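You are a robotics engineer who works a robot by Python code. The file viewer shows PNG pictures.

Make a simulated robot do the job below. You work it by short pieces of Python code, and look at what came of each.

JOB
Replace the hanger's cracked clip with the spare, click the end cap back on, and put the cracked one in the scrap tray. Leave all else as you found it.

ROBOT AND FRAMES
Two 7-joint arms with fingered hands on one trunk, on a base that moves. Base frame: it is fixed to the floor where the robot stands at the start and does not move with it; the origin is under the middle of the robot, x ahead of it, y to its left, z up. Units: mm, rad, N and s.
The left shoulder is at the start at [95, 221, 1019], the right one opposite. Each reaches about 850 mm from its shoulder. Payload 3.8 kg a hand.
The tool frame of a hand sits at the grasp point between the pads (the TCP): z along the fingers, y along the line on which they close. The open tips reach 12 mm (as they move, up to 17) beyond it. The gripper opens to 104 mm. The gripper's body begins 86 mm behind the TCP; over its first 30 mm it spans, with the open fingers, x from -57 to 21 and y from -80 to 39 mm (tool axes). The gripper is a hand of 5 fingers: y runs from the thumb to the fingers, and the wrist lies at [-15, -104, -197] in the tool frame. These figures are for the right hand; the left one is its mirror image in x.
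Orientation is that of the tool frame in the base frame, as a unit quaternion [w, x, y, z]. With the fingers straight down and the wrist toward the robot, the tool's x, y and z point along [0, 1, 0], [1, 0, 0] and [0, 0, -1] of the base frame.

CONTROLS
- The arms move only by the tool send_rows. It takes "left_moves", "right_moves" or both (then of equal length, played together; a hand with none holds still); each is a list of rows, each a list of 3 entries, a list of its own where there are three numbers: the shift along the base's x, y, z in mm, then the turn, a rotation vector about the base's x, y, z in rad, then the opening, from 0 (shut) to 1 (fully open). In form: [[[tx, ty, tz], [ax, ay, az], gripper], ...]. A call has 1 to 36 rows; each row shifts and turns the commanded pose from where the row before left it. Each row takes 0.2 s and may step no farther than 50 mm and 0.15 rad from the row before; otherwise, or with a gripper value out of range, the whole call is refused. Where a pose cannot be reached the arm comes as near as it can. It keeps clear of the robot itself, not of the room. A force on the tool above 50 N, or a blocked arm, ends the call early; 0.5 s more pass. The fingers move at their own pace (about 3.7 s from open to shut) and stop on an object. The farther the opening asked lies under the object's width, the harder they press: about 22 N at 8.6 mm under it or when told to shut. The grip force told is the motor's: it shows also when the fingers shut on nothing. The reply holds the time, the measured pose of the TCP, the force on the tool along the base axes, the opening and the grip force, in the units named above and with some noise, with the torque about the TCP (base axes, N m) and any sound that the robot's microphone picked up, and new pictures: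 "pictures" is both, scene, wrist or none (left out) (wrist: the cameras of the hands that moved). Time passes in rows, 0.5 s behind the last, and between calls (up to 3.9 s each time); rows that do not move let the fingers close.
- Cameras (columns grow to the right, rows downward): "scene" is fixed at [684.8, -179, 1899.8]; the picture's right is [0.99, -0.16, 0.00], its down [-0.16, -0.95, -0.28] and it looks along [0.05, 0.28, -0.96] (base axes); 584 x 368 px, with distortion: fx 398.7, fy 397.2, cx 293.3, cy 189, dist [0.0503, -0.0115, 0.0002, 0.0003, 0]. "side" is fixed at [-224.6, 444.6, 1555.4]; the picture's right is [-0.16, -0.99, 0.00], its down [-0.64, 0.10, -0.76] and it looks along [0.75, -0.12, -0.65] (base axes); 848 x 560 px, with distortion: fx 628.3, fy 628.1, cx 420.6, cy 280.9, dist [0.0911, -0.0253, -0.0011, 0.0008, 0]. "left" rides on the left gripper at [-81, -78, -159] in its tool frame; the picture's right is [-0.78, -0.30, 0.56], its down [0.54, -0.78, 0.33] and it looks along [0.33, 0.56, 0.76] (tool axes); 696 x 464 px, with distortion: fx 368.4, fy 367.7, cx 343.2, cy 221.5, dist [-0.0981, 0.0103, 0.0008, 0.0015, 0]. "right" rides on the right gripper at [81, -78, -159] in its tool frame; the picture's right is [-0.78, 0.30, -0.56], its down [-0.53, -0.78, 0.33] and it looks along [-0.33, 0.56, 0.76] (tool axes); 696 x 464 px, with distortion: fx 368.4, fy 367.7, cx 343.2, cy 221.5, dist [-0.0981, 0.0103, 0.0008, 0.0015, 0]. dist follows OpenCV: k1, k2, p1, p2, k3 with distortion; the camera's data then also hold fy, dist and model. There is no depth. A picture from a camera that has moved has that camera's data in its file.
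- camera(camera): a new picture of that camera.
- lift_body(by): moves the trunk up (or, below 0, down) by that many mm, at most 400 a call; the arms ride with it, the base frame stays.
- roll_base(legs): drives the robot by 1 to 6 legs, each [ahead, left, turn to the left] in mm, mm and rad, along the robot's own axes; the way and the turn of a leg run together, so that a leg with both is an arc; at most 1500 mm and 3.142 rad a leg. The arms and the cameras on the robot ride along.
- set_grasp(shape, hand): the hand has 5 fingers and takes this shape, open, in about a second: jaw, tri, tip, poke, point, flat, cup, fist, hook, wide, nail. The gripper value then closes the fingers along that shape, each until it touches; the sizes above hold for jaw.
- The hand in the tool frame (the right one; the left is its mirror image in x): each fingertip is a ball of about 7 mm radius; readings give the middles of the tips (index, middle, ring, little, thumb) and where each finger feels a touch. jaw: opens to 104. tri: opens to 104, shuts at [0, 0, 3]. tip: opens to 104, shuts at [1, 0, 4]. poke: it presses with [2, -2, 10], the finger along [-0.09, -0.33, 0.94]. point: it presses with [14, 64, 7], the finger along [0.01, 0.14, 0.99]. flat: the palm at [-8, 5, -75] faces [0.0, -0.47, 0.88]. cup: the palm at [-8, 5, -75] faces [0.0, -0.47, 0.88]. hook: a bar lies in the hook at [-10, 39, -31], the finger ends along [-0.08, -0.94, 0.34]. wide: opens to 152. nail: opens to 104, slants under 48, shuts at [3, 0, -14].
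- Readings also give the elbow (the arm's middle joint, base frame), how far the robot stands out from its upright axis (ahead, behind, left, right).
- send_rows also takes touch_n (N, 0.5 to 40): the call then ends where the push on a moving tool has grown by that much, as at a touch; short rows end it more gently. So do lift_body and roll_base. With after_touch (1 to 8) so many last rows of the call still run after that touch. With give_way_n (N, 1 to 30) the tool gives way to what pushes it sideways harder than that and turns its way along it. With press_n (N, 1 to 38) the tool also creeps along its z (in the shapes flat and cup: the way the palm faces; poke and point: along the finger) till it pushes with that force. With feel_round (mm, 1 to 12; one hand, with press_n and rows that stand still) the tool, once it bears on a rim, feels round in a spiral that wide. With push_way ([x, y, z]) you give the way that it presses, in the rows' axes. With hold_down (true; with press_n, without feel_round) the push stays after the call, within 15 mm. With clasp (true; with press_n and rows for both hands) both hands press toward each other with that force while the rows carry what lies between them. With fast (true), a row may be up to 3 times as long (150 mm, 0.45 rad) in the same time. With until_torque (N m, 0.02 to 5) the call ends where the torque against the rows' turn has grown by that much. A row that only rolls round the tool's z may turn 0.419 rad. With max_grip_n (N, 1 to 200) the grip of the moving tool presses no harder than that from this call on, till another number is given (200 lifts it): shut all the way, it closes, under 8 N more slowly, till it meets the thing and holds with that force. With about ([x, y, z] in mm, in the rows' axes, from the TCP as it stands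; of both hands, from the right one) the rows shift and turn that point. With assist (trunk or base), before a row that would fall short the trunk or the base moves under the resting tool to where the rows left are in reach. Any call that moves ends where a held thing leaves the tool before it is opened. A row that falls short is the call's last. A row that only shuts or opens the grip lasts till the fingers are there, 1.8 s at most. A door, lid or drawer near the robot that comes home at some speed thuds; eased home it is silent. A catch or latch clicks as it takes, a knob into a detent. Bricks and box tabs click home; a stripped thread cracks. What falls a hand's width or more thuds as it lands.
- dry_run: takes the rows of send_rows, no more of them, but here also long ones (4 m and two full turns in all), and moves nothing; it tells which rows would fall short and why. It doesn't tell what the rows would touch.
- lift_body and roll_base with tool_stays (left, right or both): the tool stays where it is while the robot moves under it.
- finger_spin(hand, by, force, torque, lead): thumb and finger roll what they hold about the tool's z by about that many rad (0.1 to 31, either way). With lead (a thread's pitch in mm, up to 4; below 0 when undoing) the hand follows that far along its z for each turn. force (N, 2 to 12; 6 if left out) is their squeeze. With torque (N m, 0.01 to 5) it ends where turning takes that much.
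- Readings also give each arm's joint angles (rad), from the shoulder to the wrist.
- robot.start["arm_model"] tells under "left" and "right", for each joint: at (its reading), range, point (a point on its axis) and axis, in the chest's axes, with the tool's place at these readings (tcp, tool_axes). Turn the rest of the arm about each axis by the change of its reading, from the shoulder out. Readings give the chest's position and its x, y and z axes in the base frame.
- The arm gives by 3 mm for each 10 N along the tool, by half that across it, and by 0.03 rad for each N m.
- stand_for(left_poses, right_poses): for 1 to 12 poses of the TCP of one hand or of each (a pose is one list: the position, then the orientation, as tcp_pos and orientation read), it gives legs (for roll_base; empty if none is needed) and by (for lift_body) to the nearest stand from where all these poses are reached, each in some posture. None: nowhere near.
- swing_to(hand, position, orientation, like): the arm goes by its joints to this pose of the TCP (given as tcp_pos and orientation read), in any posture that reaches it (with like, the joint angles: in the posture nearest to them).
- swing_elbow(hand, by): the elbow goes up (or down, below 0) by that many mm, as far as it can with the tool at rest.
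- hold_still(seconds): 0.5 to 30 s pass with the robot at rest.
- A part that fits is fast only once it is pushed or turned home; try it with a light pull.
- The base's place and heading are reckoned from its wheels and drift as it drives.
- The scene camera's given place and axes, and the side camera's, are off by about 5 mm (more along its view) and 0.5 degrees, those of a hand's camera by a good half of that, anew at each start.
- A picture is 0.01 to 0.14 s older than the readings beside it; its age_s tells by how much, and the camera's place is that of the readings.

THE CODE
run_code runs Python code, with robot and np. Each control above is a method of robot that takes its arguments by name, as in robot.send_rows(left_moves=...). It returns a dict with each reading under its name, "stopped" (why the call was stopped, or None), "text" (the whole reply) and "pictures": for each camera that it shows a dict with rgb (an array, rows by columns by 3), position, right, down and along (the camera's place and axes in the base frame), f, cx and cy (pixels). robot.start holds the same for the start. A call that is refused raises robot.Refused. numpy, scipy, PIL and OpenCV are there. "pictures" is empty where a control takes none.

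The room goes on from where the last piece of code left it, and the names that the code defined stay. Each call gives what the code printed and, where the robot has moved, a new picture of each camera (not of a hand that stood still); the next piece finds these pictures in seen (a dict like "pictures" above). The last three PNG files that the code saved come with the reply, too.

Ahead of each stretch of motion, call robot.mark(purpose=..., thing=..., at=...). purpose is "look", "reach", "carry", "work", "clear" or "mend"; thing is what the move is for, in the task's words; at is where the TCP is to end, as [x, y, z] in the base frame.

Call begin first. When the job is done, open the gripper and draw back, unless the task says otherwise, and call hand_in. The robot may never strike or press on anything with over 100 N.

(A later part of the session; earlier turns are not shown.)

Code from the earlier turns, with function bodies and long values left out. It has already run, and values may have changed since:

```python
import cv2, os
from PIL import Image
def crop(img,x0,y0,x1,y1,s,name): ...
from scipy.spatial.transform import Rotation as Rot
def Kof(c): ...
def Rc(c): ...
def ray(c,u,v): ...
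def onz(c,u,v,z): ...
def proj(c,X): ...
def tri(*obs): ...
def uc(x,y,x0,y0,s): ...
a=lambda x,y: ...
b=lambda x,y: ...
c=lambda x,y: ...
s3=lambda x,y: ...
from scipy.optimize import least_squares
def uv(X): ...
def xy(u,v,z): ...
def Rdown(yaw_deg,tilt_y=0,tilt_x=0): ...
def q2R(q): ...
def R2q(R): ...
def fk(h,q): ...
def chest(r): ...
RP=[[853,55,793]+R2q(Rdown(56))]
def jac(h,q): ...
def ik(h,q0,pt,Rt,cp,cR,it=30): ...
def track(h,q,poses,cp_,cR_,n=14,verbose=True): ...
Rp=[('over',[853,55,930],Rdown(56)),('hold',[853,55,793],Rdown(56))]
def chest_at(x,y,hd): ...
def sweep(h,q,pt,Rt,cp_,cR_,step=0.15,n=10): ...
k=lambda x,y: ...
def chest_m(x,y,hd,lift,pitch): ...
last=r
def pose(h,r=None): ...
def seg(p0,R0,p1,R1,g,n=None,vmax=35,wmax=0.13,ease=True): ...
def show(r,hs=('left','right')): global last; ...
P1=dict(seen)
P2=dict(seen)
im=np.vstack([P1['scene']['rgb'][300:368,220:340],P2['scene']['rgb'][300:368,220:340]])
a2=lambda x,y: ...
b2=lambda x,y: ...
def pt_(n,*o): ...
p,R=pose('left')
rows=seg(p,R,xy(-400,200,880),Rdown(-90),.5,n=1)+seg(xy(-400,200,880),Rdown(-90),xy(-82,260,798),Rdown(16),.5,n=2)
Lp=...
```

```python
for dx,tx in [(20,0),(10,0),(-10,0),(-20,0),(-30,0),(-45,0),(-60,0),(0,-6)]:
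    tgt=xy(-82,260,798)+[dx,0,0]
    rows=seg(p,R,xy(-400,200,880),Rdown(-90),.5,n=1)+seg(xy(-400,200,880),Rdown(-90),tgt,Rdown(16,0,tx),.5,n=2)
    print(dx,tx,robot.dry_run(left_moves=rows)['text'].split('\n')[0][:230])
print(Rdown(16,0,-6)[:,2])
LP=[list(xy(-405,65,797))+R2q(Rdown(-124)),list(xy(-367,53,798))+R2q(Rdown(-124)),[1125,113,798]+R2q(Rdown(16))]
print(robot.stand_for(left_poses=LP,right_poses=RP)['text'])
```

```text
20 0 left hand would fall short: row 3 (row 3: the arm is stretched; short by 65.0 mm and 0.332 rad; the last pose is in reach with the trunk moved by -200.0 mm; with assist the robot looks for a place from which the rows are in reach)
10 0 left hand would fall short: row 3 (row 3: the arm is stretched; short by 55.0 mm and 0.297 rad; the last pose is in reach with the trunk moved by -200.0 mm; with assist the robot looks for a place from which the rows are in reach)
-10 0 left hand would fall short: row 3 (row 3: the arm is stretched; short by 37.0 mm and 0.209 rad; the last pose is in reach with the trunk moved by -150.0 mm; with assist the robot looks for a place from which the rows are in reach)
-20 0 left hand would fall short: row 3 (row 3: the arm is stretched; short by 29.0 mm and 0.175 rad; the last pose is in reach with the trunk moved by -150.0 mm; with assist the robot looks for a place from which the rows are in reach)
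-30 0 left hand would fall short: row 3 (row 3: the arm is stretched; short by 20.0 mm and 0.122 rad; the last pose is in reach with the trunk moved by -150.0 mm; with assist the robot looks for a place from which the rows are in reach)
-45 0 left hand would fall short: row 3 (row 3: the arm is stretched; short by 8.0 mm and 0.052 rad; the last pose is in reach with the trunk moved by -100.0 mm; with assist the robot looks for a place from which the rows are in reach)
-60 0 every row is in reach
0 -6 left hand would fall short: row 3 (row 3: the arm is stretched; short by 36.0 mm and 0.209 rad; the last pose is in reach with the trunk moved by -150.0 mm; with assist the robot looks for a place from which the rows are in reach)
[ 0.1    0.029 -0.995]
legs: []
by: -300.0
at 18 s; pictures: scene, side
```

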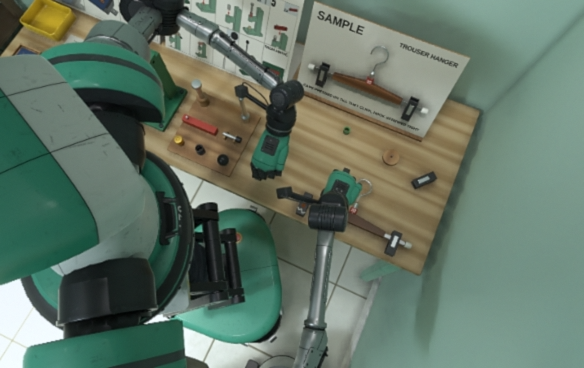

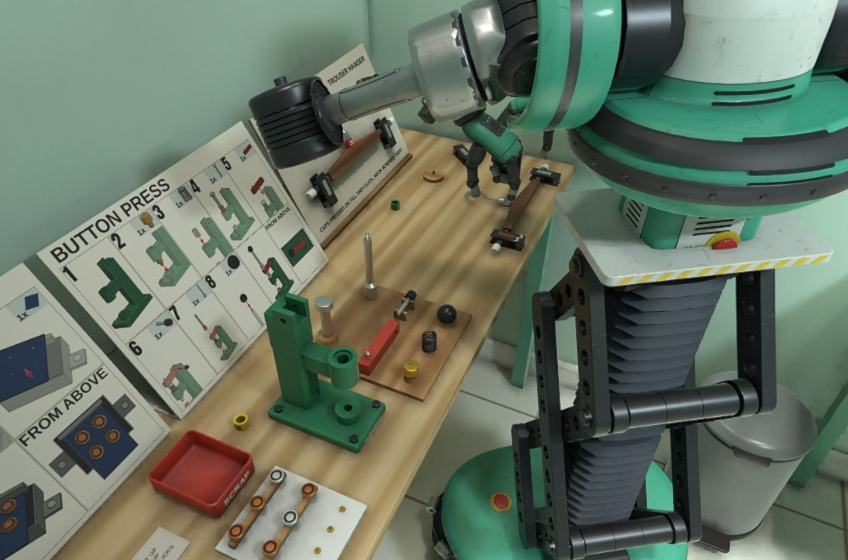

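```python
def swing(h,q,cp_,cR_,by):
    p,R,pts,_=fk(h,q); p=cR_@p+cp_; R=cR_@R; z0=(cR_@pts[3]+cp_)[2]; q=np.array(q)
    for k in range(100):
        nv=np.linalg.svd(jac(h,q)[3])[2][-1]
        c=[ik(h,q+s*nv*.03,p,R,cp_,cR_) for s in(1,-1)]
        q,e,pts=max(c,key=lambda t:t[2][3][2]*np.sign(by))
        if abs(pts[3][2]-z0)>=abs(by): break
    return q
for by in (60,90):
    q=swing('left',last['left_joint angles'],*chest(last),by); print(by,q)
    cp_,cR_=chest_m(420.6,-5.5,0.6,115,.04)
    track('left',q,Lp,cp_,cR_)
track('right',last['right_joint angles'],Rp[1:],cp_,cR_)
print(proj(P2['side'],last['left_elbow']),proj(P2['side'],np.array(last['left_elbow'])-[0,0,60]))
```

```text
60 [ 1.12   1.235 -1.567  2.147  1.861 -1.132 -1.44 ]
 l cap     err 0/0 q [ 1.16  1.   -1.54  1.93  1.88 -1.17 -1.43] elbow uv [-696.  255. 1080.] umax -696 zmin 1080
 l capdn   err 0/0 q [ 1.13  1.21 -1.54  2.01  1.91 -1.18 -1.56] elbow uv [-752.  255. 1098.] umax -700 zmin 1081
 l clip    err 0/0 q [ 1.19  0.87 -1.53  1.82  1.88 -1.18 -1.4 ] elbow uv [-658.  249. 1072.] umax -658 zmin 1072
 l off     err 0/0 q [ 1.15  1.07 -1.55  2.03  1.85 -1.14 -1.4 ] elbow uv [-716.  256. 1085.] umax -662 zmin 1073
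 l up      err 0/0 q [ 1.19  1.25 -1.46  1.8   2.01 -1.05 -1.26] elbow uv [-761.  256. 1112.] umax -721 zmin 1088
 l spareup err 0/0 q [ 1.41  0.22 -1.55  0.82  0.88 -1.04  1.07] elbow uv [-485.  162. 1101.] umax -485 zmin 1100
 l spare   err 0/0 q [ 1.33  0.15 -1.57  0.67  0.86 -0.94  1.06] elbow uv [-477.  143. 1078.] umax -477 zmin 1078
 l spareup err 0/0 q [ 1.41  0.22 -1.55  0.81  0.88 -1.04  1.07] elbow uv [-485.  162. 1101.] umax -477 zmin 1079
 l up      err 0/0 q [ 1.25  1.27 -1.47  1.83  2.03 -1.07 -1.24] elbow uv [-764.  256. 1120.] umax -517 zmin 1100
 l off     err 0/0 q [ 1.18  1.08 -1.58  2.03  1.86 -1.13 -1.4 ] elbow uv [-715.  257. 1088.] umax -715 zmin 1088
 l clip    err 0/0 q [ 1.21  0.87 -1.56  1.82  1.9  -1.17 -1.4 ] elbow uv [-657.  250. 1076.] umax -657 zmin 1076
90 [ 1.471  1.212 -1.95   2.147  1.953 -1.028 -1.481]
 l cap     err 0/0 q [ 1.47  0.98 -1.89  1.93  2.03 -1.03 -1.49] elbow uv [-678.  262. 1122.] umax -678 zmin 1122
 l capdn   err 0/0 q [ 1.47  1.19 -1.92  2.01  2.02 -1.08 -1.61] elbow uv [-738.  262. 1129.] umax -683 zmin 1123
 l clip    err 0/0 q [ 1.46  0.85 -1.87  1.82  2.06 -1.03 -1.47] elbow uv [-641.  256. 1118.] umax -641 zmin 1118
 l off     err 0/0 q [ 1.47  1.05 -1.92  2.03  1.99 -1.   -1.46] elbow uv [-698.  264. 1125.] umax -645 zmin 1119
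 l up      err 0/0 q [ 1.53  1.24 -1.85  1.8   2.13 -0.96 -1.32] elbow uv [-753.  260. 1140.] umax -705 zmin 1126
 l spareup err 0/0 q [ 1.6   0.18 -2.    0.82  1.24 -0.9   1.16] elbow uv [-475.  158. 1142.] umax -475 zmin 1140
 l spare   err 0/0 q [ 1.49  0.12 -2.02  0.67  1.23 -0.82  1.15] elbow uv [-466.  141. 1109.] umax -466 zmin 1109
 l spareup err 0/0 q [ 1.6   0.18 -2.    0.81  1.24 -0.9   1.16] elbow uv [-475.  158. 1141.] umax -467 zmin 1111
 l up      err 0/0 q [ 1.61  1.26 -1.88  1.83  2.14 -0.99 -1.29] elbow uv [-757.  260. 1148.] umax -504 zmin 1148
 l off     err 0/0 q [ 1.51  1.04 -1.96  2.03  2.   -0.99 -1.46] elbow uv [-696.  264. 1129.] umax -696 zmin 1129
 l clip    err 0/0 q [ 1.49  0.84 -1.9   1.82  2.08 -1.01 -1.48] elbow uv [-638.  257. 1123.] umax -638 zmin 1123
 r hold    err 0/0 q [ 0.95  0.49 -1.31  1.77 -2.31  0.97 -2.87] elbow uv [-208. -364.  997.] umax -208 zmin 993
[[300.328 126.812]] [[306.31  169.776]]
at 18 s; pictures: none, as the robot has not moved
```

```python
robot.mark(purpose="reach",thing="hanger and end cap",at=xy(-270,67,815).tolist())
r=robot.swing_elbow(hand='left',by=50); last=r
YL=-124.0; YR=56.0
Lr=seg(*pose('left'),xy(-412,65,972),Rdown(YL),0.4,n=4); Rr=seg(*pose('right'),xy(-268,67,972),Rdown(YR),0.6,n=4)
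r=robot.send_rows(left_moves=Lr,right_moves=Rr,pictures='wrist'); P3=dict(r['pictures']); r3=r; show(r)
if not r['stopped']:
    r=robot.lift_body(by=-155); show(r)
```

```text
t 20.8 stopped None
left p [732.9 131.  972.2] uv [-412.2   62.8  972.2] yaw -123.83 zaxis(u,v) -0.0044 0.0008
   F uvz [-0.2 -1.2  0.8] T [-0.01  0.02  0.  ] open 41.3 grip 0.0 elbow uv [-711.  243. 1223.] q [1.021, 1.007, -1.346, 1.946, 1.84, -1.274, -1.381]
   tips [[1.0, 27.3, 3.9], [9.0, -4.2, -47.2], [25.2, -7.0, -55.3], [37.2, -8.6, -62.2], [-0.1, -29.8, 3.3]]
right p [855.9  54.8 972.1] uv [-267.6   67.7  972.1] yaw 56.06 zaxis(u,v) -0.0036 0.0052
   F uvz [0.2 0.2 0.6] T [0.02 0.   0.  ] open 62.9 grip 0.2 elbow uv [-209. -368. 1165.] q [0.974, 0.494, -1.297, 1.763, -2.248, 0.993, -2.89]
   tips [[8.9, 38.2, 4.6], [-9.1, 38.9, 4.0], [-24.8, -6.8, -55.3], [-36.9, -9.1, -61.6], [0.6, -39.1, 3.6]]
   left joints allow a turn about the tool's z of : [2.269, -2.793]
   right joints allow a turn about the tool's z of : [1.745, -0.175]
   stops so far : 1
base [420.6, -5.5, 0.011] chest [395.5, -5.1, 1315.7] [0.9998, 0.0097, -0.0151]
t 23.2 stopped None
left p [734.7 133.4 819.1] uv [-412.1   65.8  819.1] yaw -123.83 zaxis(u,v) -0.0025 0.0013
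   F uvz [-0.1 -0.6  0. ] T [ 0.01 -0.01  0.01] open 41.3 grip 0.1 elbow uv [-718.  240. 1008.] q [0.698, 0.988, -0.866, 2.089, 1.663, -1.452, -1.293]
   tips [[1.0, 27.3, 3.9], [9.0, -4.2, -47.2], [25.2, -7.0, -55.3], [37.2, -8.6, -62.2], [-0.1, -29.8, 3.3]]
right p [856.8  52.3 816.8] uv [-265.5   66.1  816.8] yaw 56.17 zaxis(u,v) -0.0023 0.0077
   F uvz [-0.4 -1.2  0.1] T [ 0.03 -0.01 -0.02] open 62.9 grip 0.1 elbow uv [-167. -356. 1034.] q [1.222, 0.565, -1.468, 1.909, -2.271, 0.948, -2.698]
   tips [[8.9, 38.2, 4.6], [-9.1, 38.9, 4.0], [-24.8, -6.8, -55.3], [-36.9, -9.1, -61.6], [0.6, -39.1, 3.6]]
   stops so far : 1
base [420.6, -5.5, 0.011] chest [428.4, -5.7, 1157.0] [0.9908, 0.0096, -0.1353]
at 23 s; pictures: scene, right, left, side
```

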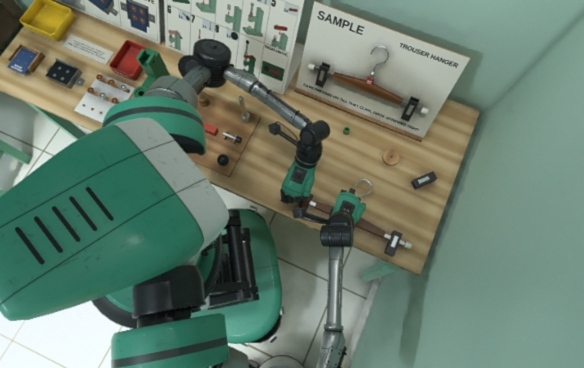

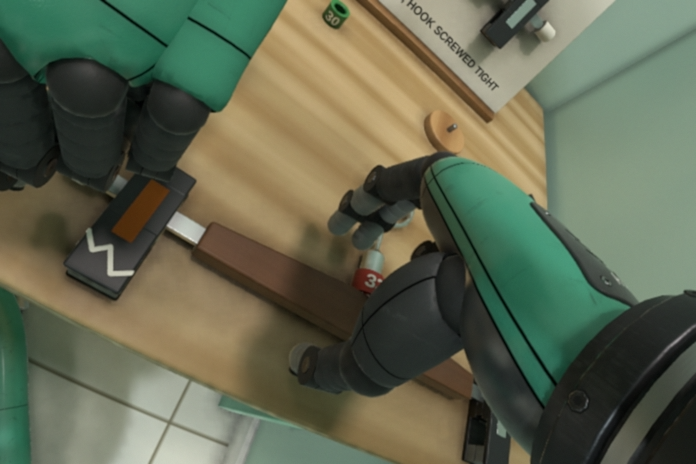

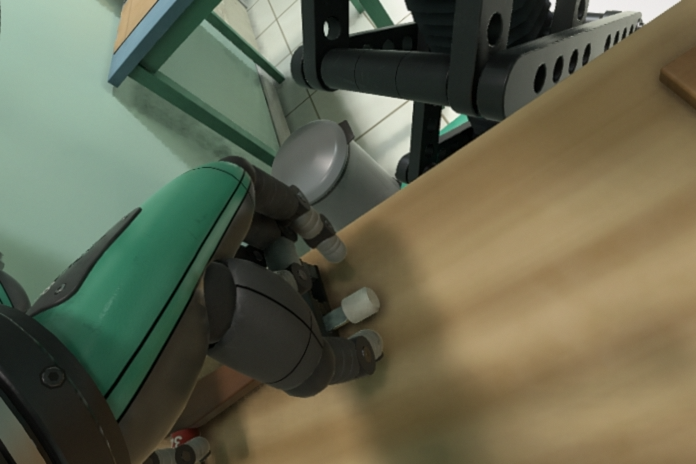

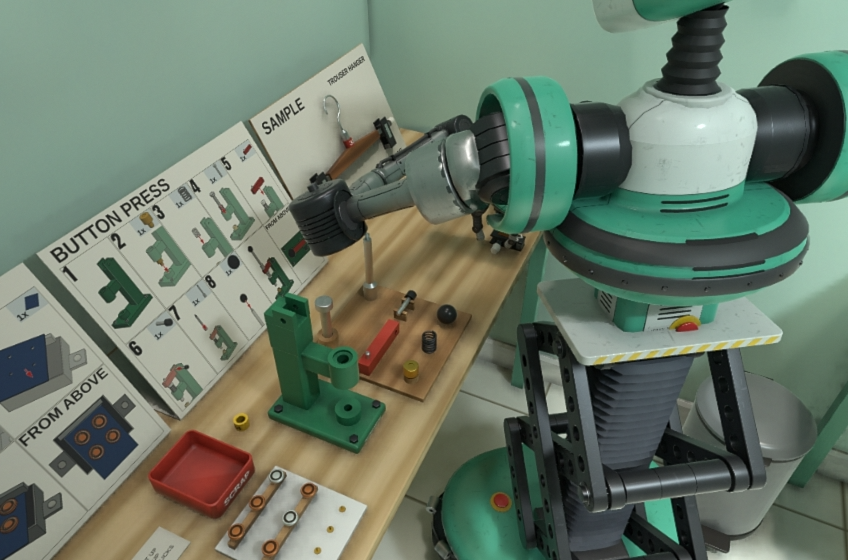

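```python
def snap(cam,n=6):
    cs=[robot.camera(camera=cam) for _ in range(n)]
    ps=[c_['pictures'][cam] for c_ in cs]; o=dict(ps[0])
    o['rgb']=np.mean([p_['rgb'] for p_ in ps],0).round().astype(np.uint8)
    for k_ in('position','right','down','along'): o[k_]=np.mean([p_[k_] for p_ in ps],0)
    o['sd']=np.std([p_['position'] for p_ in ps],0); o['reply']=cs[-1]
    return o
P4={k_:snap(k_) for k_ in('left','right')}; r4=last
print(P4['left']['sd'],P4['left']['reply']['text'])
def gcrop(img,x0,y0,x1,y1,s,name,g=0.7,marks=(),lines=()):
    im=cv2.resize(img[y0:y1,x0:x1],None,fx=s,fy=s,interpolation=cv2.INTER_CUBIC); im=(255*(im/255.)**g).astype(np.uint8)
    f=lambda p_:(int(round(((p_[0]-x0+.5)*s-.5)*16)),int(round(((p_[1]-y0+.5)*s-.5)*16)))
    for m in marks: cv2.circle(im,f(m),int(16*(m[2]*s if len(m)>2 else 3)),(255,0,0),1,cv2.LINE_AA,4)
    for L in lines:
        for i in range(len(L)-1): cv2.line(im,f(L[i]),f(L[i+1]),(0,255,255),1,cv2.LINE_AA,4)
    Image.fromarray(im).save(name)
def tipmarks(c_,h,r,idx=(0,1,4)):
    p,R=pose(h,r); T=np.array(r[h+'_fingertips'])[list(idx)]@R.T+p
    return [(*q_,7*c_['f']/((t-c_['position'])@c_['along'])) for q_,t in zip(proj(c_,T),T)]
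gcrop(P4['left']['rgb'],290,225,410,385,7,'c1.png',marks=tipmarks(P4['left'],'left',last,(0,4)))
gcrop(P4['right']['rgb'],270,190,420,400,5,'c2.png',marks=tipmarks(P4['right'],'right',last))
gcrop(P4['right']['rgb'],50,150,250,310,6,'c3.png')
```

```text
[0. 0. 0.] taken
at 23 s; pictures: c1.png, c2.png, c3.png
```

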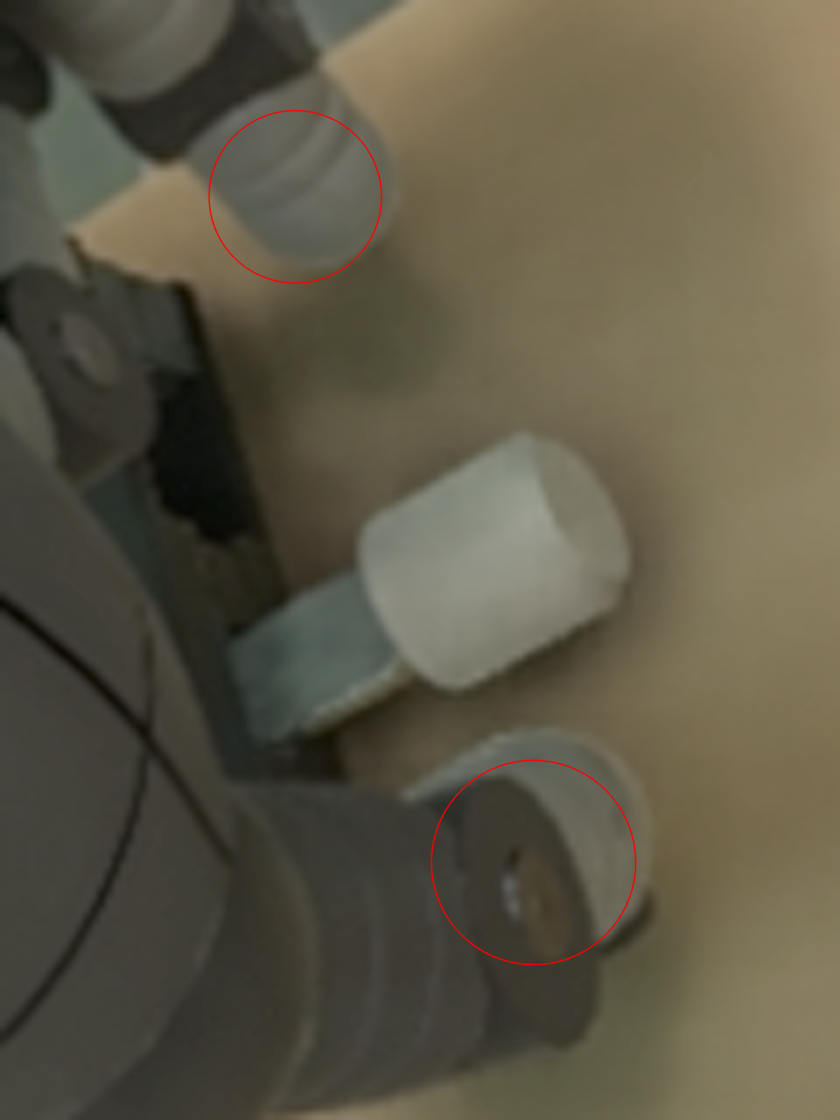

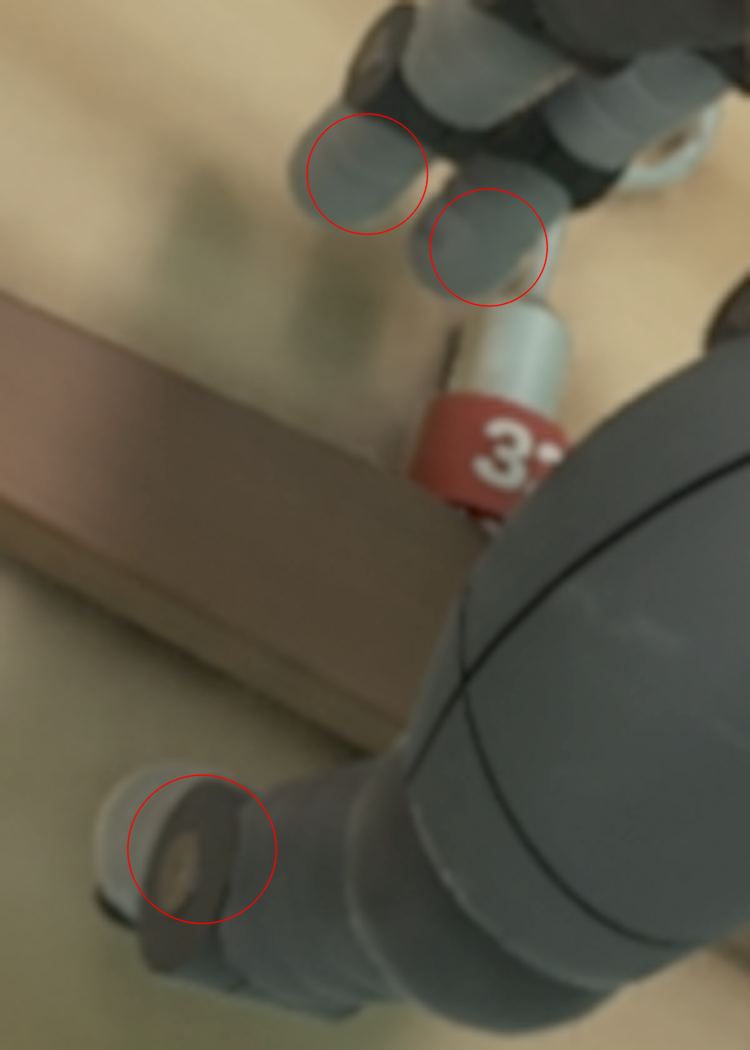

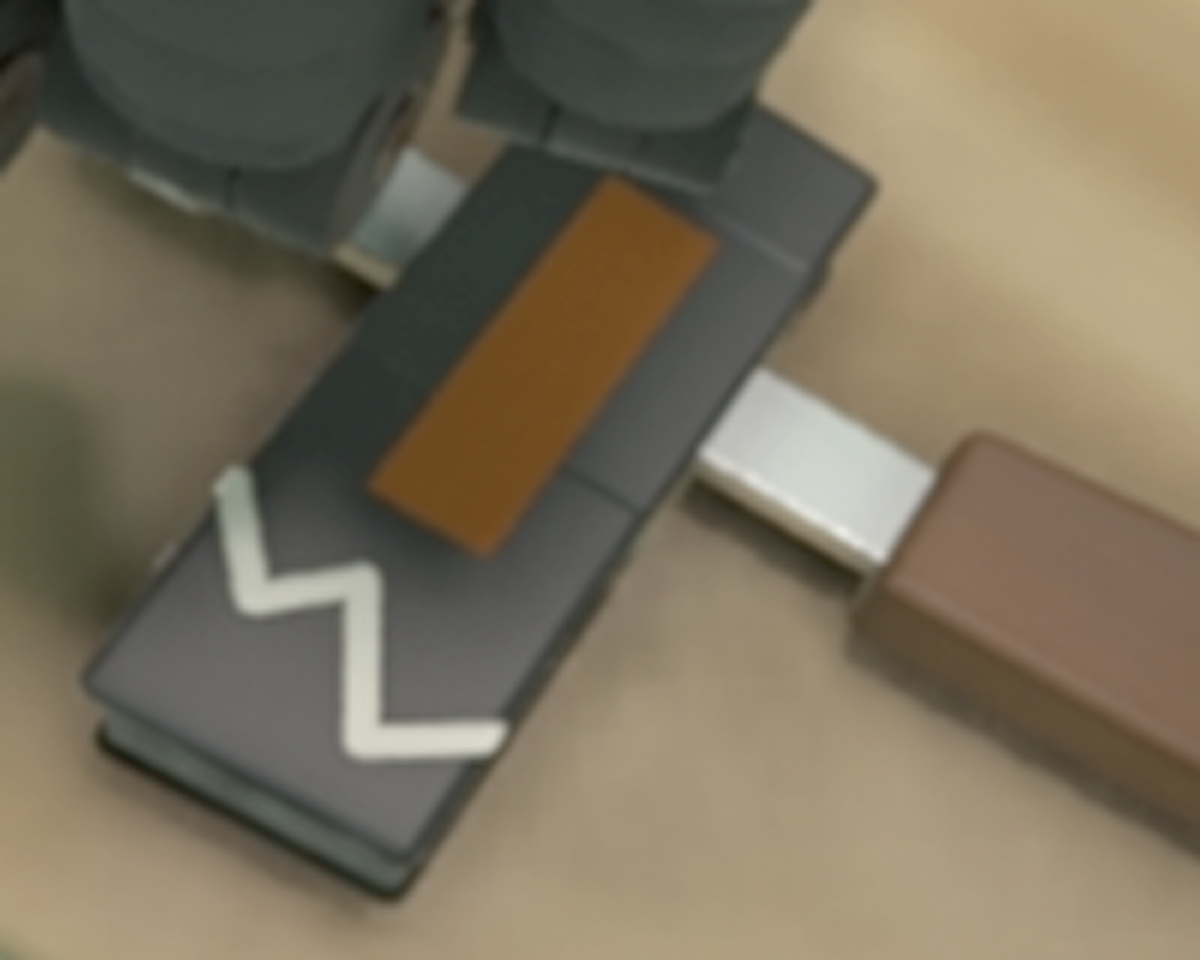

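```python
for h in('left','right'):
    for Pk,rk in((P3,r3),(P4,r4)):
        p,R=pose(h,rk); print(h,R.T@(Pk[h]['position']-p),(Rc(Pk[h])@R).round(4).tolist())
gcrop(P3['right']['rgb'],40,210,240,350,6,'c1.png')
gcrop(P3['left']['rgb'],260,310,480,464,5,'c2.png')
Image.fromarray(np.hstack([P3['left']['rgb'],P3['right']['rgb']])).save('c3.png')
```

```text
left [ -81.492  -78.64  -160.083] [[-0.7777, -0.2949, 0.5552], [0.5332, -0.7772, 0.3341], [0.333, 0.5559, 0.7616]]
left [ -83.394  -77.005 -157.69 ] [[-0.7765, -0.2962, 0.5562], [0.5344, -0.7772, 0.3322], [0.3339, 0.5551, 0.7617]]
right [  79.949  -79.344 -158.919] [[-0.7758, 0.298, -0.5562], [-0.5362, -0.776, 0.332], [-0.3327, 0.5558, 0.7618]]
right [  81.776  -78.853 -159.318] [[-0.7765, 0.2951, -0.5568], [-0.5327, -0.7794, 0.3298], [-0.3368, 0.5527, 0.7624]]
at 23 s; pictures: c1.png, c2.png, c3.png
```

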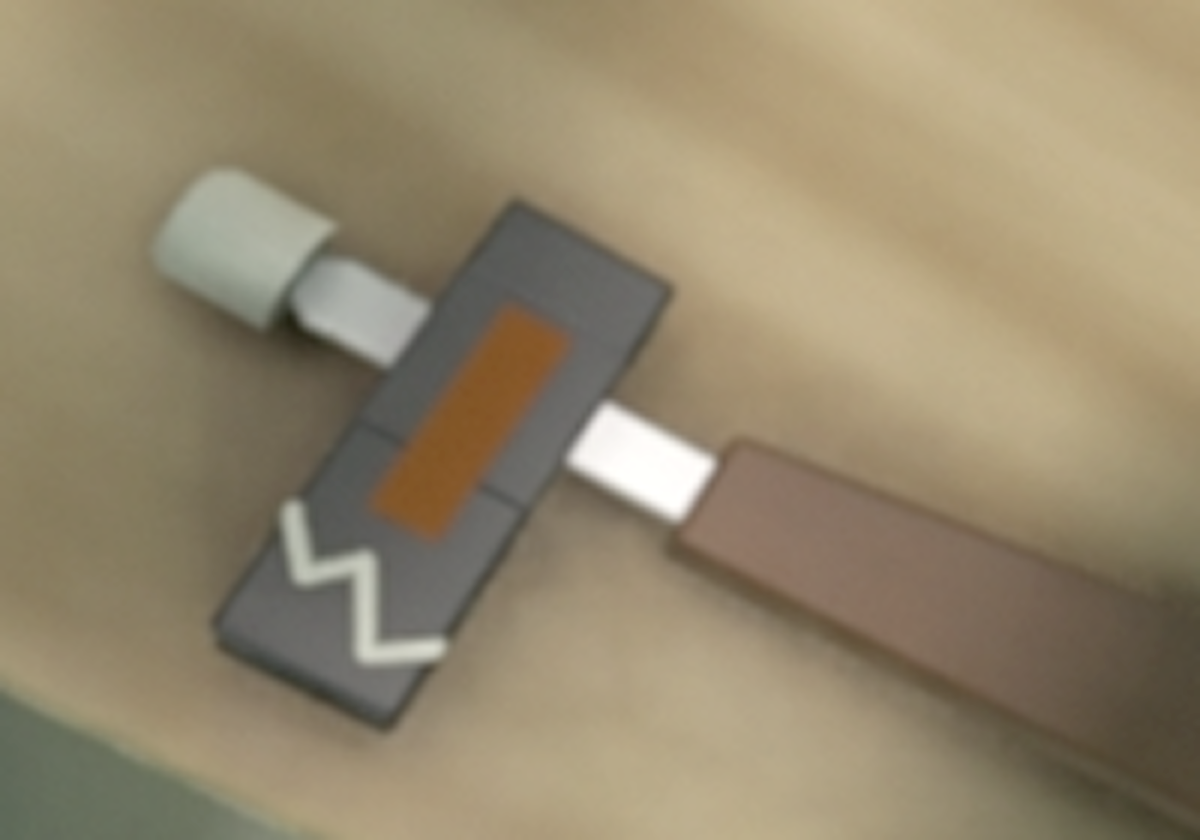

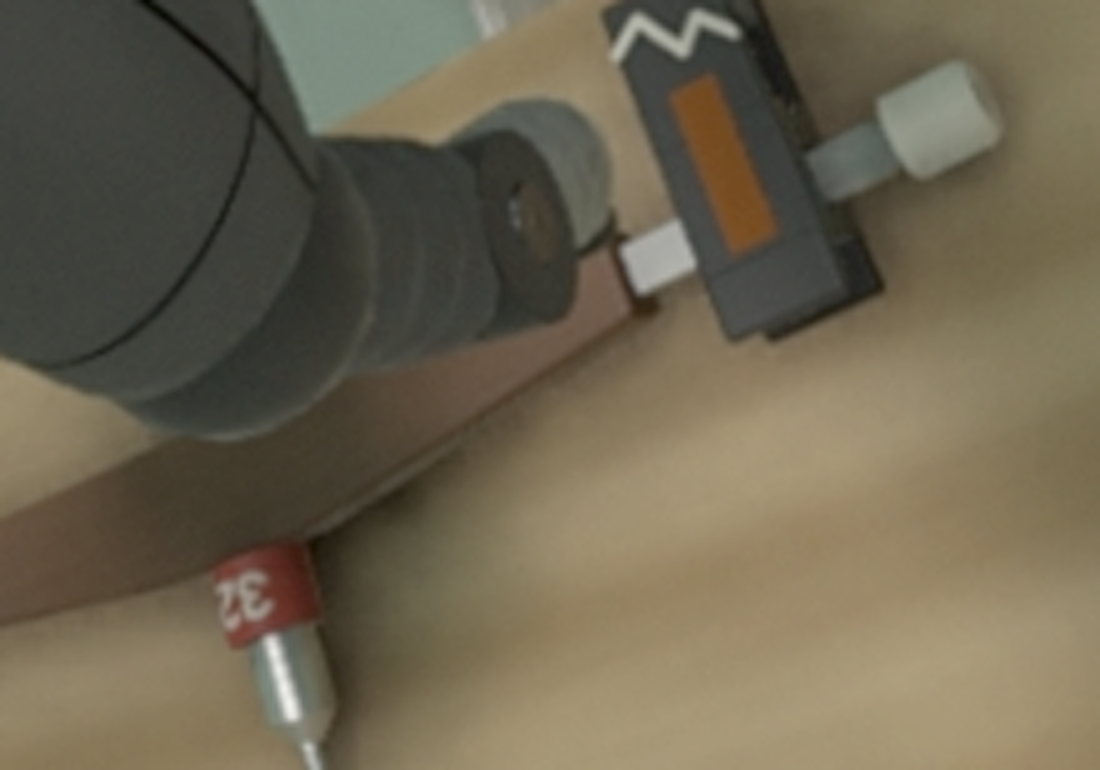

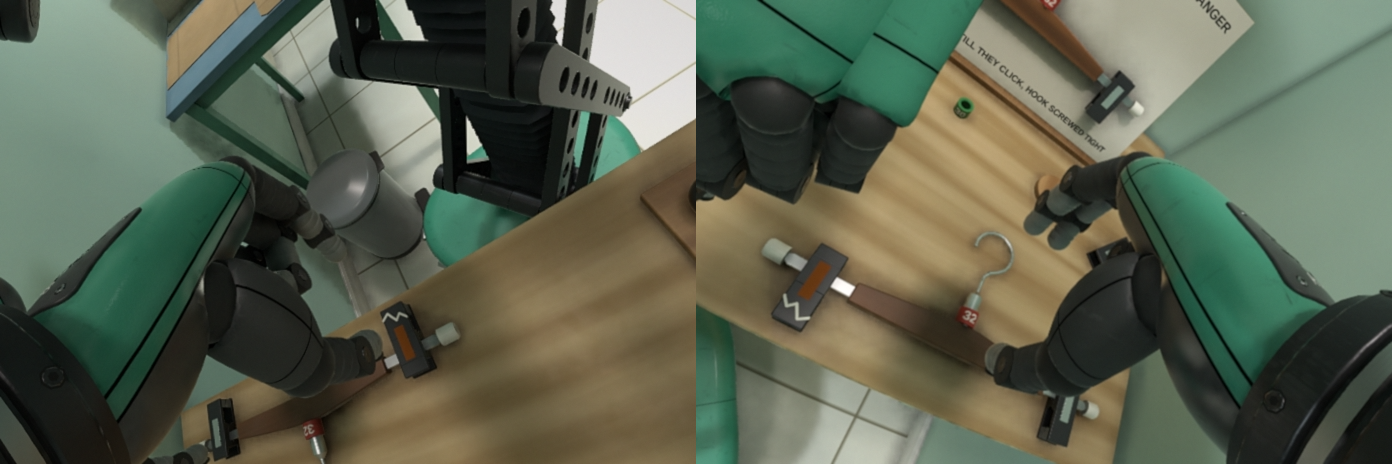

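```python
CM={'left':np.array([-81.,-78,-159]),'right':np.array([81.,-78,-159])}
def orth(M): u_,_,v_=np.linalg.svd(M); return u_@v_
CR={'left':orth(np.array([[-0.7768,-0.2958,0.5560],[0.5342,-0.7770,0.3330],[0.3335,0.5557,0.7616]]))}
CR['right']=np.diag([-1,1,1])@CR['left']@np.diag([-1,1,1])
def toolpose(c_,h):
    R=orth(Rc(c_).T@CR[h]); return np.array(c_['position'])-R@CM[h],R
CAL={'left':np.zeros(6),'right':np.zeros(6)}
def cal(c_,h,x=None):
    x=CAL[h] if x is None else x; o=dict(c_); M=orth(Rc(c_))
    o['position']=np.array(c_['position'])+M.T@x[:3]; M=Rot.from_rotvec(x[3:]).as_matrix()@M
    o['right'],o['down'],o['along']=M; return o
OBS=[]
def add(Pk,h,box,d):
    for n,p_ in d.items(): OBS.append((Pk[h],h,n,uc(*p_,*box)))
add(P2,'right',(100,230,8),dict(ho=(560,157),hi=(767,277),o1=(560,295),o2=(640,343),o3=(473,618),o4=(385,573),z1=(305,662),z2=(383,640),z3=(388,770),cap=(203,222),w1=(845,472),w2=(772,597),b6=(818,508)))
add(P2,'left',(300,330,9),dict(ho=(565,640),hi=(375,713),o1=(462,532),o2=(383,562),w1=(228,648)))
add(P3,'right',(40,210,6),dict(ho=(515,198),hi=(676,287),o1=(511,303),o2=(573,338),o3=(437,543),o4=(371,510),z1=(304,577),z2=(367,558),z3=(367,659),cap=(241,246),w1=(738,436),w2=(677,532),b6=(718,461)))
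add(P3,'left',(260,310,5),dict(ho=(850,296),hi=(730,342),o1=(780,236),o2=(732,256),o3=(668,91),o4=(712,72),z1=(701,15),z2=(684,50),z3=(637,18),cap=(939,120),w1=(631,312),b6=(640,297)))
add(P4,'right',(50,150,6),dict(hi=(879,181),o1=(613,174),o2=(720,240),o3=(487,559),o4=(367,490),z1=(250,603),z2=(368,577),z3=(357,745),w1=(975,430),w2=(885,580),b6=(936,472)))
add(P4,'left',(290,225,7),dict(cap=(495,560)))
TIPS=[('left',[1.0,27.3,3.9],uc(315,180,290,225,7)),('left',[-.1,-29.8,3.3],uc(545,838,290,225,7)),
('right',[8.9,38.2,4.6],uc(348,172,270,190,5)),('right',[-9.1,38.9,4.0],uc(468,243,270,190,5)),('right',[.6,-39.1,3.6],uc(172,840,270,190,5))]
def toolcam(h):
    o=dict(P4[h]); o['position']=CM[h]; o['right'],o['down'],o['along']=CR[h]; return o
def BA():
    names=sorted({o[2] for o in OBS}); X0=[tri(*[(o[0],*o[3]) for o in OBS if o[2]==n])[0] for n in names]
    def res(x):
        cx={'left':x[:6],'right':x[6:12]}; X=x[12:].reshape(-1,3); e=[]
        for c_,h,n,p_ in OBS: e+=list((proj(cal(c_,h,cx[h]),X[names.index(n)])[0]-p_)/0.6)
        for h,t,p_ in TIPS: e+=list((proj(cal(toolcam(h),h,cx[h]),t)[0]-p_)/0.7)
        for h in cx: e+=list(cx[h]/[2,2,3,.004,.004,.004])
        return np.array(e)
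    s=least_squares(res,np.r_[np.zeros(12),np.ravel(X0)],x_scale='jac')
    CAL['left']=s.x[:6];CAL['right']=s.x[6:12]; print(CAL,'rms',np.sqrt(np.mean(s.fun**2)))
    return dict(zip(names,s.x[12:].reshape(-1,3))),s
X,s=BA()
for n in X: print(n,np.round(uv(X[n]),1))
print(np.round(s.fun*.6,1))
for h in('left','right'): print(h,uv(toolpose(P4[h],h)[0]),uv(toolpose(seen[h],h)[0]))
```

```text
{'left': array([ 1.277,  1.347,  0.679, -0.007,  0.004,  0.005]), 'right': array([ 1.66 , -1.095, -0.274,  0.013, -0.001,  0.002])} rms 1.0562525387001345
b6 [-335.1   67.9  791. ]
cap [-404.3   63.2  788.6]
hi [-352.9   84.4  800. ]
ho [-377.6   85.1  799.2]
o1 [-370.1   71.4  801. ]
o2 [-360.4   70.9  801.9]
o3 [-360.6   38.6  803. ]
o4 [-370.2   38.8  802.2]
w1 [-334.7   71.   796.2]
w2 [-334.8   55.5  795.4]
z1 [-372.2   27.9  801.7]
z2 [-366.7   33.1  803.1]
z3 [-360.5   22.4  803.3]
[-1.  -0.3 -1.3 -0.1 -1.4  0.1 -1.   0.1 -1.1  0.  -1.1 -0.2 -1.3  0.  -0.7 -0.1 -1.4 -0.2 -1.8 -0.1 -1.   0.  -1.1  0.4 -1.4 -0.6  0.4  0.1 -0.   0.2 -0.1
  0.2  0.1  0.1  0.3 -0.4  1.5 -0.1  1.   0.4  1.1  0.1  1.3  0.3  1.   0.4  0.7 -0.   1.1  0.1  1.2  0.4  0.8 -0.2  1.1  0.5  1.   0.3  1.2  0.4  0.9  0.2
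 -0.3 -0.8 -0.2  0.  -0.2 -0.1 -0.  -0.3 -0.2  0.2 -0.3  0.  -0.4  0.3 -0.3  0.4 -0.3 -0.3  1.3  0.1  0.1 -0.3  0.1 -0.5 -0.  -0.2  0.  -0.1 -0.1 -0.3 -0.1
 -0.3  0.1  0.1 -0.1 -0.1 -0.5 -0.2  0.3  0.1  0.4 -0.3 -0.  -0.5  0.5  0.1 -1.   0.5  0.1 -0.2  1.   0.4 -0.1 -0.5  0.2 -0.1  0.7  1.2  0.4  0.4  0.1 -1.
  0.6  0.7  0.5 -0.3 -0.1  1.9 -0.1  0.3]
left [-414.386   64.945  817.785] [-414.386   64.945  817.785]
right [-265.712   64.586  817.069] [-265.712   64.586  817.069]
at 23 s; pictures: none, as the robot has not moved
```

```python
def fuse(c_,h,p_read,w=.5):
    p,R=toolpose(c_,h); c_['position']=np.array(c_['position'])+w*(np.array(p_read)-p)
for Pk,d in((P2,dict(left=[674,165.4,960.6],right=[824,67,961.4])),(P3,dict(left=r3['left_tcp_pos'],right=r3['right_tcp_pos'])),(P4,dict(left=r4['left_tcp_pos'],right=r4['right_tcp_pos']))):
    for h in d: fuse(Pk[h],h,d[h])
def BA(flat=()):
    names=sorted({o[2] for o in OBS}); X0=[tri(*[(o[0],*o[3]) for o in OBS if o[2]==n])[0] for n in names]
    views=list({id(o[0]) for o in OBS}); nv=len(views)
    def res(x):
        cx={'left':x[:6],'right':x[6:12]}; D=x[12:12+6*nv].reshape(-1,6); X=x[12+6*nv:].reshape(-1,3); e=[]; cc={}
        for c_,h,n,p_ in OBS:
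            if id(c_) not in cc: cc[id(c_)]=cal(c_,h,cx[h]+D[views.index(id(c_))])
            e+=list((proj(cc[id(c_)],X[names.index(n)])[0]-p_)/0.35)
        for h,t,p_ in TIPS: e+=list((proj(cal(toolcam(h),h,cx[h]),t)[0]-p_)/0.7)
        for h in cx: e+=list(cx[h]/[2,2,3,.004,.004,.004])
        e+=list((D/[.6,.6,.6,.0012,.0012,.0012]).ravel())
        for g in flat:
            z=np.array([X[names.index(n)][2] for n in g]); e+=list((z-z.mean())/.3)
        return np.array(e)
    s=least_squares(res,np.r_[np.zeros(12+6*nv),np.ravel(X0)],x_scale='jac')
    CAL['left']=s.x[:6];CAL['right']=s.x[6:12]; print(CAL,'rms',np.sqrt(np.mean(s.fun**2)))
    sdv=np.sqrt(np.diag(np.linalg.inv(s.jac.T@s.jac))); print('sd',sdv[:12],sdv[-3:])
    for c_,h,n,p_ in OBS: c_['D']=s.x[12:12+6*nv].reshape(-1,6)[views.index(id(c_))]
    return dict(zip(names,s.x[12+6*nv:].reshape(-1,3))),s
X,s=BA([('o1','o2','o3','o4'),('hi','ho','z1','z3')])
for n in X: print(n,np.round(uv(X[n]),1))
C=lambda Pk,h:cal(Pk[h],h,CAL[h]+Pk[h].get('D',0))
zw=(X['w1'][2]+X['w2'][2])/2
for p_ in [(0,290),(200,382),(408,478),(0,495),(200,615),(400,728)]: print('wood',np.round(uv(onz(C(P4,'right'),*uc(*p_,270,190,5),zw)),1))
for p_ in [(0,520),(120,470),(300,538),(0,622)]: print('woodL',np.round(uv(onz(C(P3,'left'),*uc(*p_,260,310,5),zw)),1))
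zt=X['hi'][2]
for p_ in [(82,683),(405,858)]: print('jaw',np.round(uv(onz(C(P4,'right'),*uc(*p_,50,150,6),zt)),1))
for dz in (20,22,24): print('jaw bottom',dz,[np.round(uv(onz(C(P4,'right'),*uc(*p_,50,150,6),zt-dz)),1) for p_ in [(95,742),(398,905)]],np.round(uv(onz(C(P3,'left'),*uc(885,290,260,310,5),zt-dz)),1))
print('farcap',uv(onz(C(P2,'right'),423,414,X['cap'][2])))
```

```text
{'left': array([ 0.47 ,  0.239,  1.287, -0.   , -0.003,  0.005]), 'right': array([ 1.598,  0.741, -2.015,  0.003, -0.003,  0.002])} rms 0.616450899166562
sd [0.63  0.627 1.19  0.003 0.003 0.003 0.609 0.677 0.819 0.003 0.003 0.003] [0.532 0.53  1.084]
b6 [-335.7   69.6  789.9]
cap [-404.9   64.3  790.2]
hi [-353.7   86.   799.6]
ho [-378.6   86.5  799.3]
o1 [-371.    72.8  800.6]
o2 [-361.2   72.5  800.9]
o3 [-361.3   40.   800.9]
o4 [-371.    40.1  800.7]
w1 [-335.2   72.7  795.2]
w2 [-335.1   57.8  792. ]
z1 [-373.    29.1  799.6]
z2 [-367.5   34.3  801.3]
z3 [-361.1   23.8  799.9]
wood [-300.8   77.7  793.6]
wood [-274.2   80.9  793.6]
wood [-243.6   84.5  793.6]
wood [-290.9   56.6  793.6]
wood [-263.7   55.7  793.6]
wood [-234.3   55.3  793.6]
woodL [-165.    56.4  793.6]
woodL [-203.3   57.5  793.6]
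woodL [-246.2   85.7  793.6]
woodL [-159.2   77.3  793.6]
jaw [-378.7   18.7  799.6]
jaw [-354.3   18.5  799.6]
jaw bottom 20 [array([-379. ,   19. ,  779.6]), array([-353.6,   18.7,  779.6])] [-378.6   85.7  779.6]
jaw bottom 22 [array([-379.3,   19.3,  777.6]), array([-353.7,   19. ,  777.6])] [-378.    85.4  777.6]
jaw bottom 24 [array([-379.7,   19.6,  775.6]), array([-353.8,   19.4,  775.6])] [-377.4   85.1  775.6]
farcap [-53.802  62.047 790.155]
at 23 s; pictures: none, as the robot has not moved
```

```python
robot.mark(purpose="reach",thing="hanger and end cap",at=xy(-267,69,794.5).tolist())
r=robot.swing_elbow(hand='left',by=85); show(r)
pL=(np.array(r['left_tcp_pos'])+2*toolpose(P4['left'],'left')[0])/3; pR=(np.array(r['right_tcp_pos'])+2*toolpose(P4['right'],'right')[0])/3
print(uv(pL),uv(pR))
CMD={'left':[xy(-405.5,63.3,794.2),Rdown(YL)],'right':[xy(-267,69,794.5),Rdown(YR)]}
Lr=seg(pL,pose('left')[1],*CMD['left'],28/104,n=5); Rr=seg(pR,pose('right')[1],*CMD['right'],36/104,n=5)
r=robot.send_rows(left_moves=Lr,right_moves=Rr,touch_n=5,pictures='wrist'); show(r); P5=dict(r['pictures']); r5=r
gcrop(P5['left']['rgb'],290,225,410,385,7,'c1.png',marks=tipmarks(cal(P5['left'],'left'),'left',last,(0,4)))
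gcrop(P5['right']['rgb'],250,190,420,400,5,'c2.png',marks=tipmarks(cal(P5['right'],'right'),'right',last))
```

```text
t 24.5 stopped None
left p [734.5 131.9 817.1] uv [-411.4   64.5  817.1] yaw -123.83 zaxis(u,v) -0.0025 0.0013
   F uvz [-0.1 -0.6 -0.3] T [-0.02 -0.02  0.04] open 41.3 grip 0.1 elbow uv [-699.  270. 1089.] q [1.288, 1.103, -1.532, 2.089, 1.876, -1.171, -1.349]
   tips [[1.0, 27.3, 3.9], [9.0, -4.2, -47.2], [25.2, -7.0, -55.3], [37.2, -8.6, -62.2], [-0.1, -29.8, 3.3]]
right p [854.8  54.4 815.5] uv [-268.3   66.7  815.5] yaw 56.03 zaxis(u,v) -0.0012 0.0038
   F uvz [0.  0.1 0.8] T [-0.01  0.01 -0.01] open 62.9 grip 0.0 elbow uv [-166. -355. 1033.] q [1.222, 0.565, -1.468, 1.906, -2.269, 0.948, -2.7]
   tips [[8.9, 38.2, 4.6], [-9.1, 38.9, 4.0], [-24.8, -6.8, -55.3], [-36.9, -9.1, -61.6], [0.6, -39.1, 3.6]]
   stops so far : 1
base [420.6, -5.5, 0.011] chest [430.0, -4.8, 1155.8] [0.9906, 0.0096, -0.1363]
[-412.62    65.08   817.995] [-266.508   65.809  816.456]
t 26.0 stopped None
left p [739.2 126.3 794.2] uv [-404.4   62.4  794.2] yaw -124.33 zaxis(u,v) -0.0002 -0.0063
   F uvz [ 0.   0.1 -0.5] T [ 0.   -0.02  0.03] open 28.0 grip 0.1 elbow uv [-690.  269. 1075.] q [1.241, 1.056, -1.543, 2.025, 1.854, -1.143, -1.393]
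   tips [[-0.5, 20.8, 3.5], [9.0, -4.2, -47.2], [25.2, -7.0, -55.3], [35.9, -8.2, -61.9], [0.1, -21.8, 1.7]]
right p [855.6  56.2 794.5] uv [-268.7   68.7  794.5] yaw 56.06 zaxis(u,v) -0.0008 -0.0044
   F uvz [0.5 0.2 0.1] T [ 0.02  0.01 -0.04] open 37.1 grip 0.0 elbow uv [-169. -352. 1025.] q [1.194, 0.541, -1.491, 1.861, -2.302, 0.92, -2.702]
   tips [[9.0, 24.5, 4.3], [-8.2, 25.1, 4.0], [-24.8, -6.8, -55.3], [-35.8, -6.8, -61.5], [0.4, -25.5, 2.1]]
   left joints allow a turn about the tool's z of : [1.571, -1.571]
   right joints allow a turn about the tool's z of : [1.745, -0.175]
   stops so far : 1
base [420.6, -5.5, 0.011] chest [429.8, -4.8, 1155.8] [0.9906, 0.0096, -0.1361]
at 26 s; pictures: scene, right, left, side, c1.png, c2.png
```

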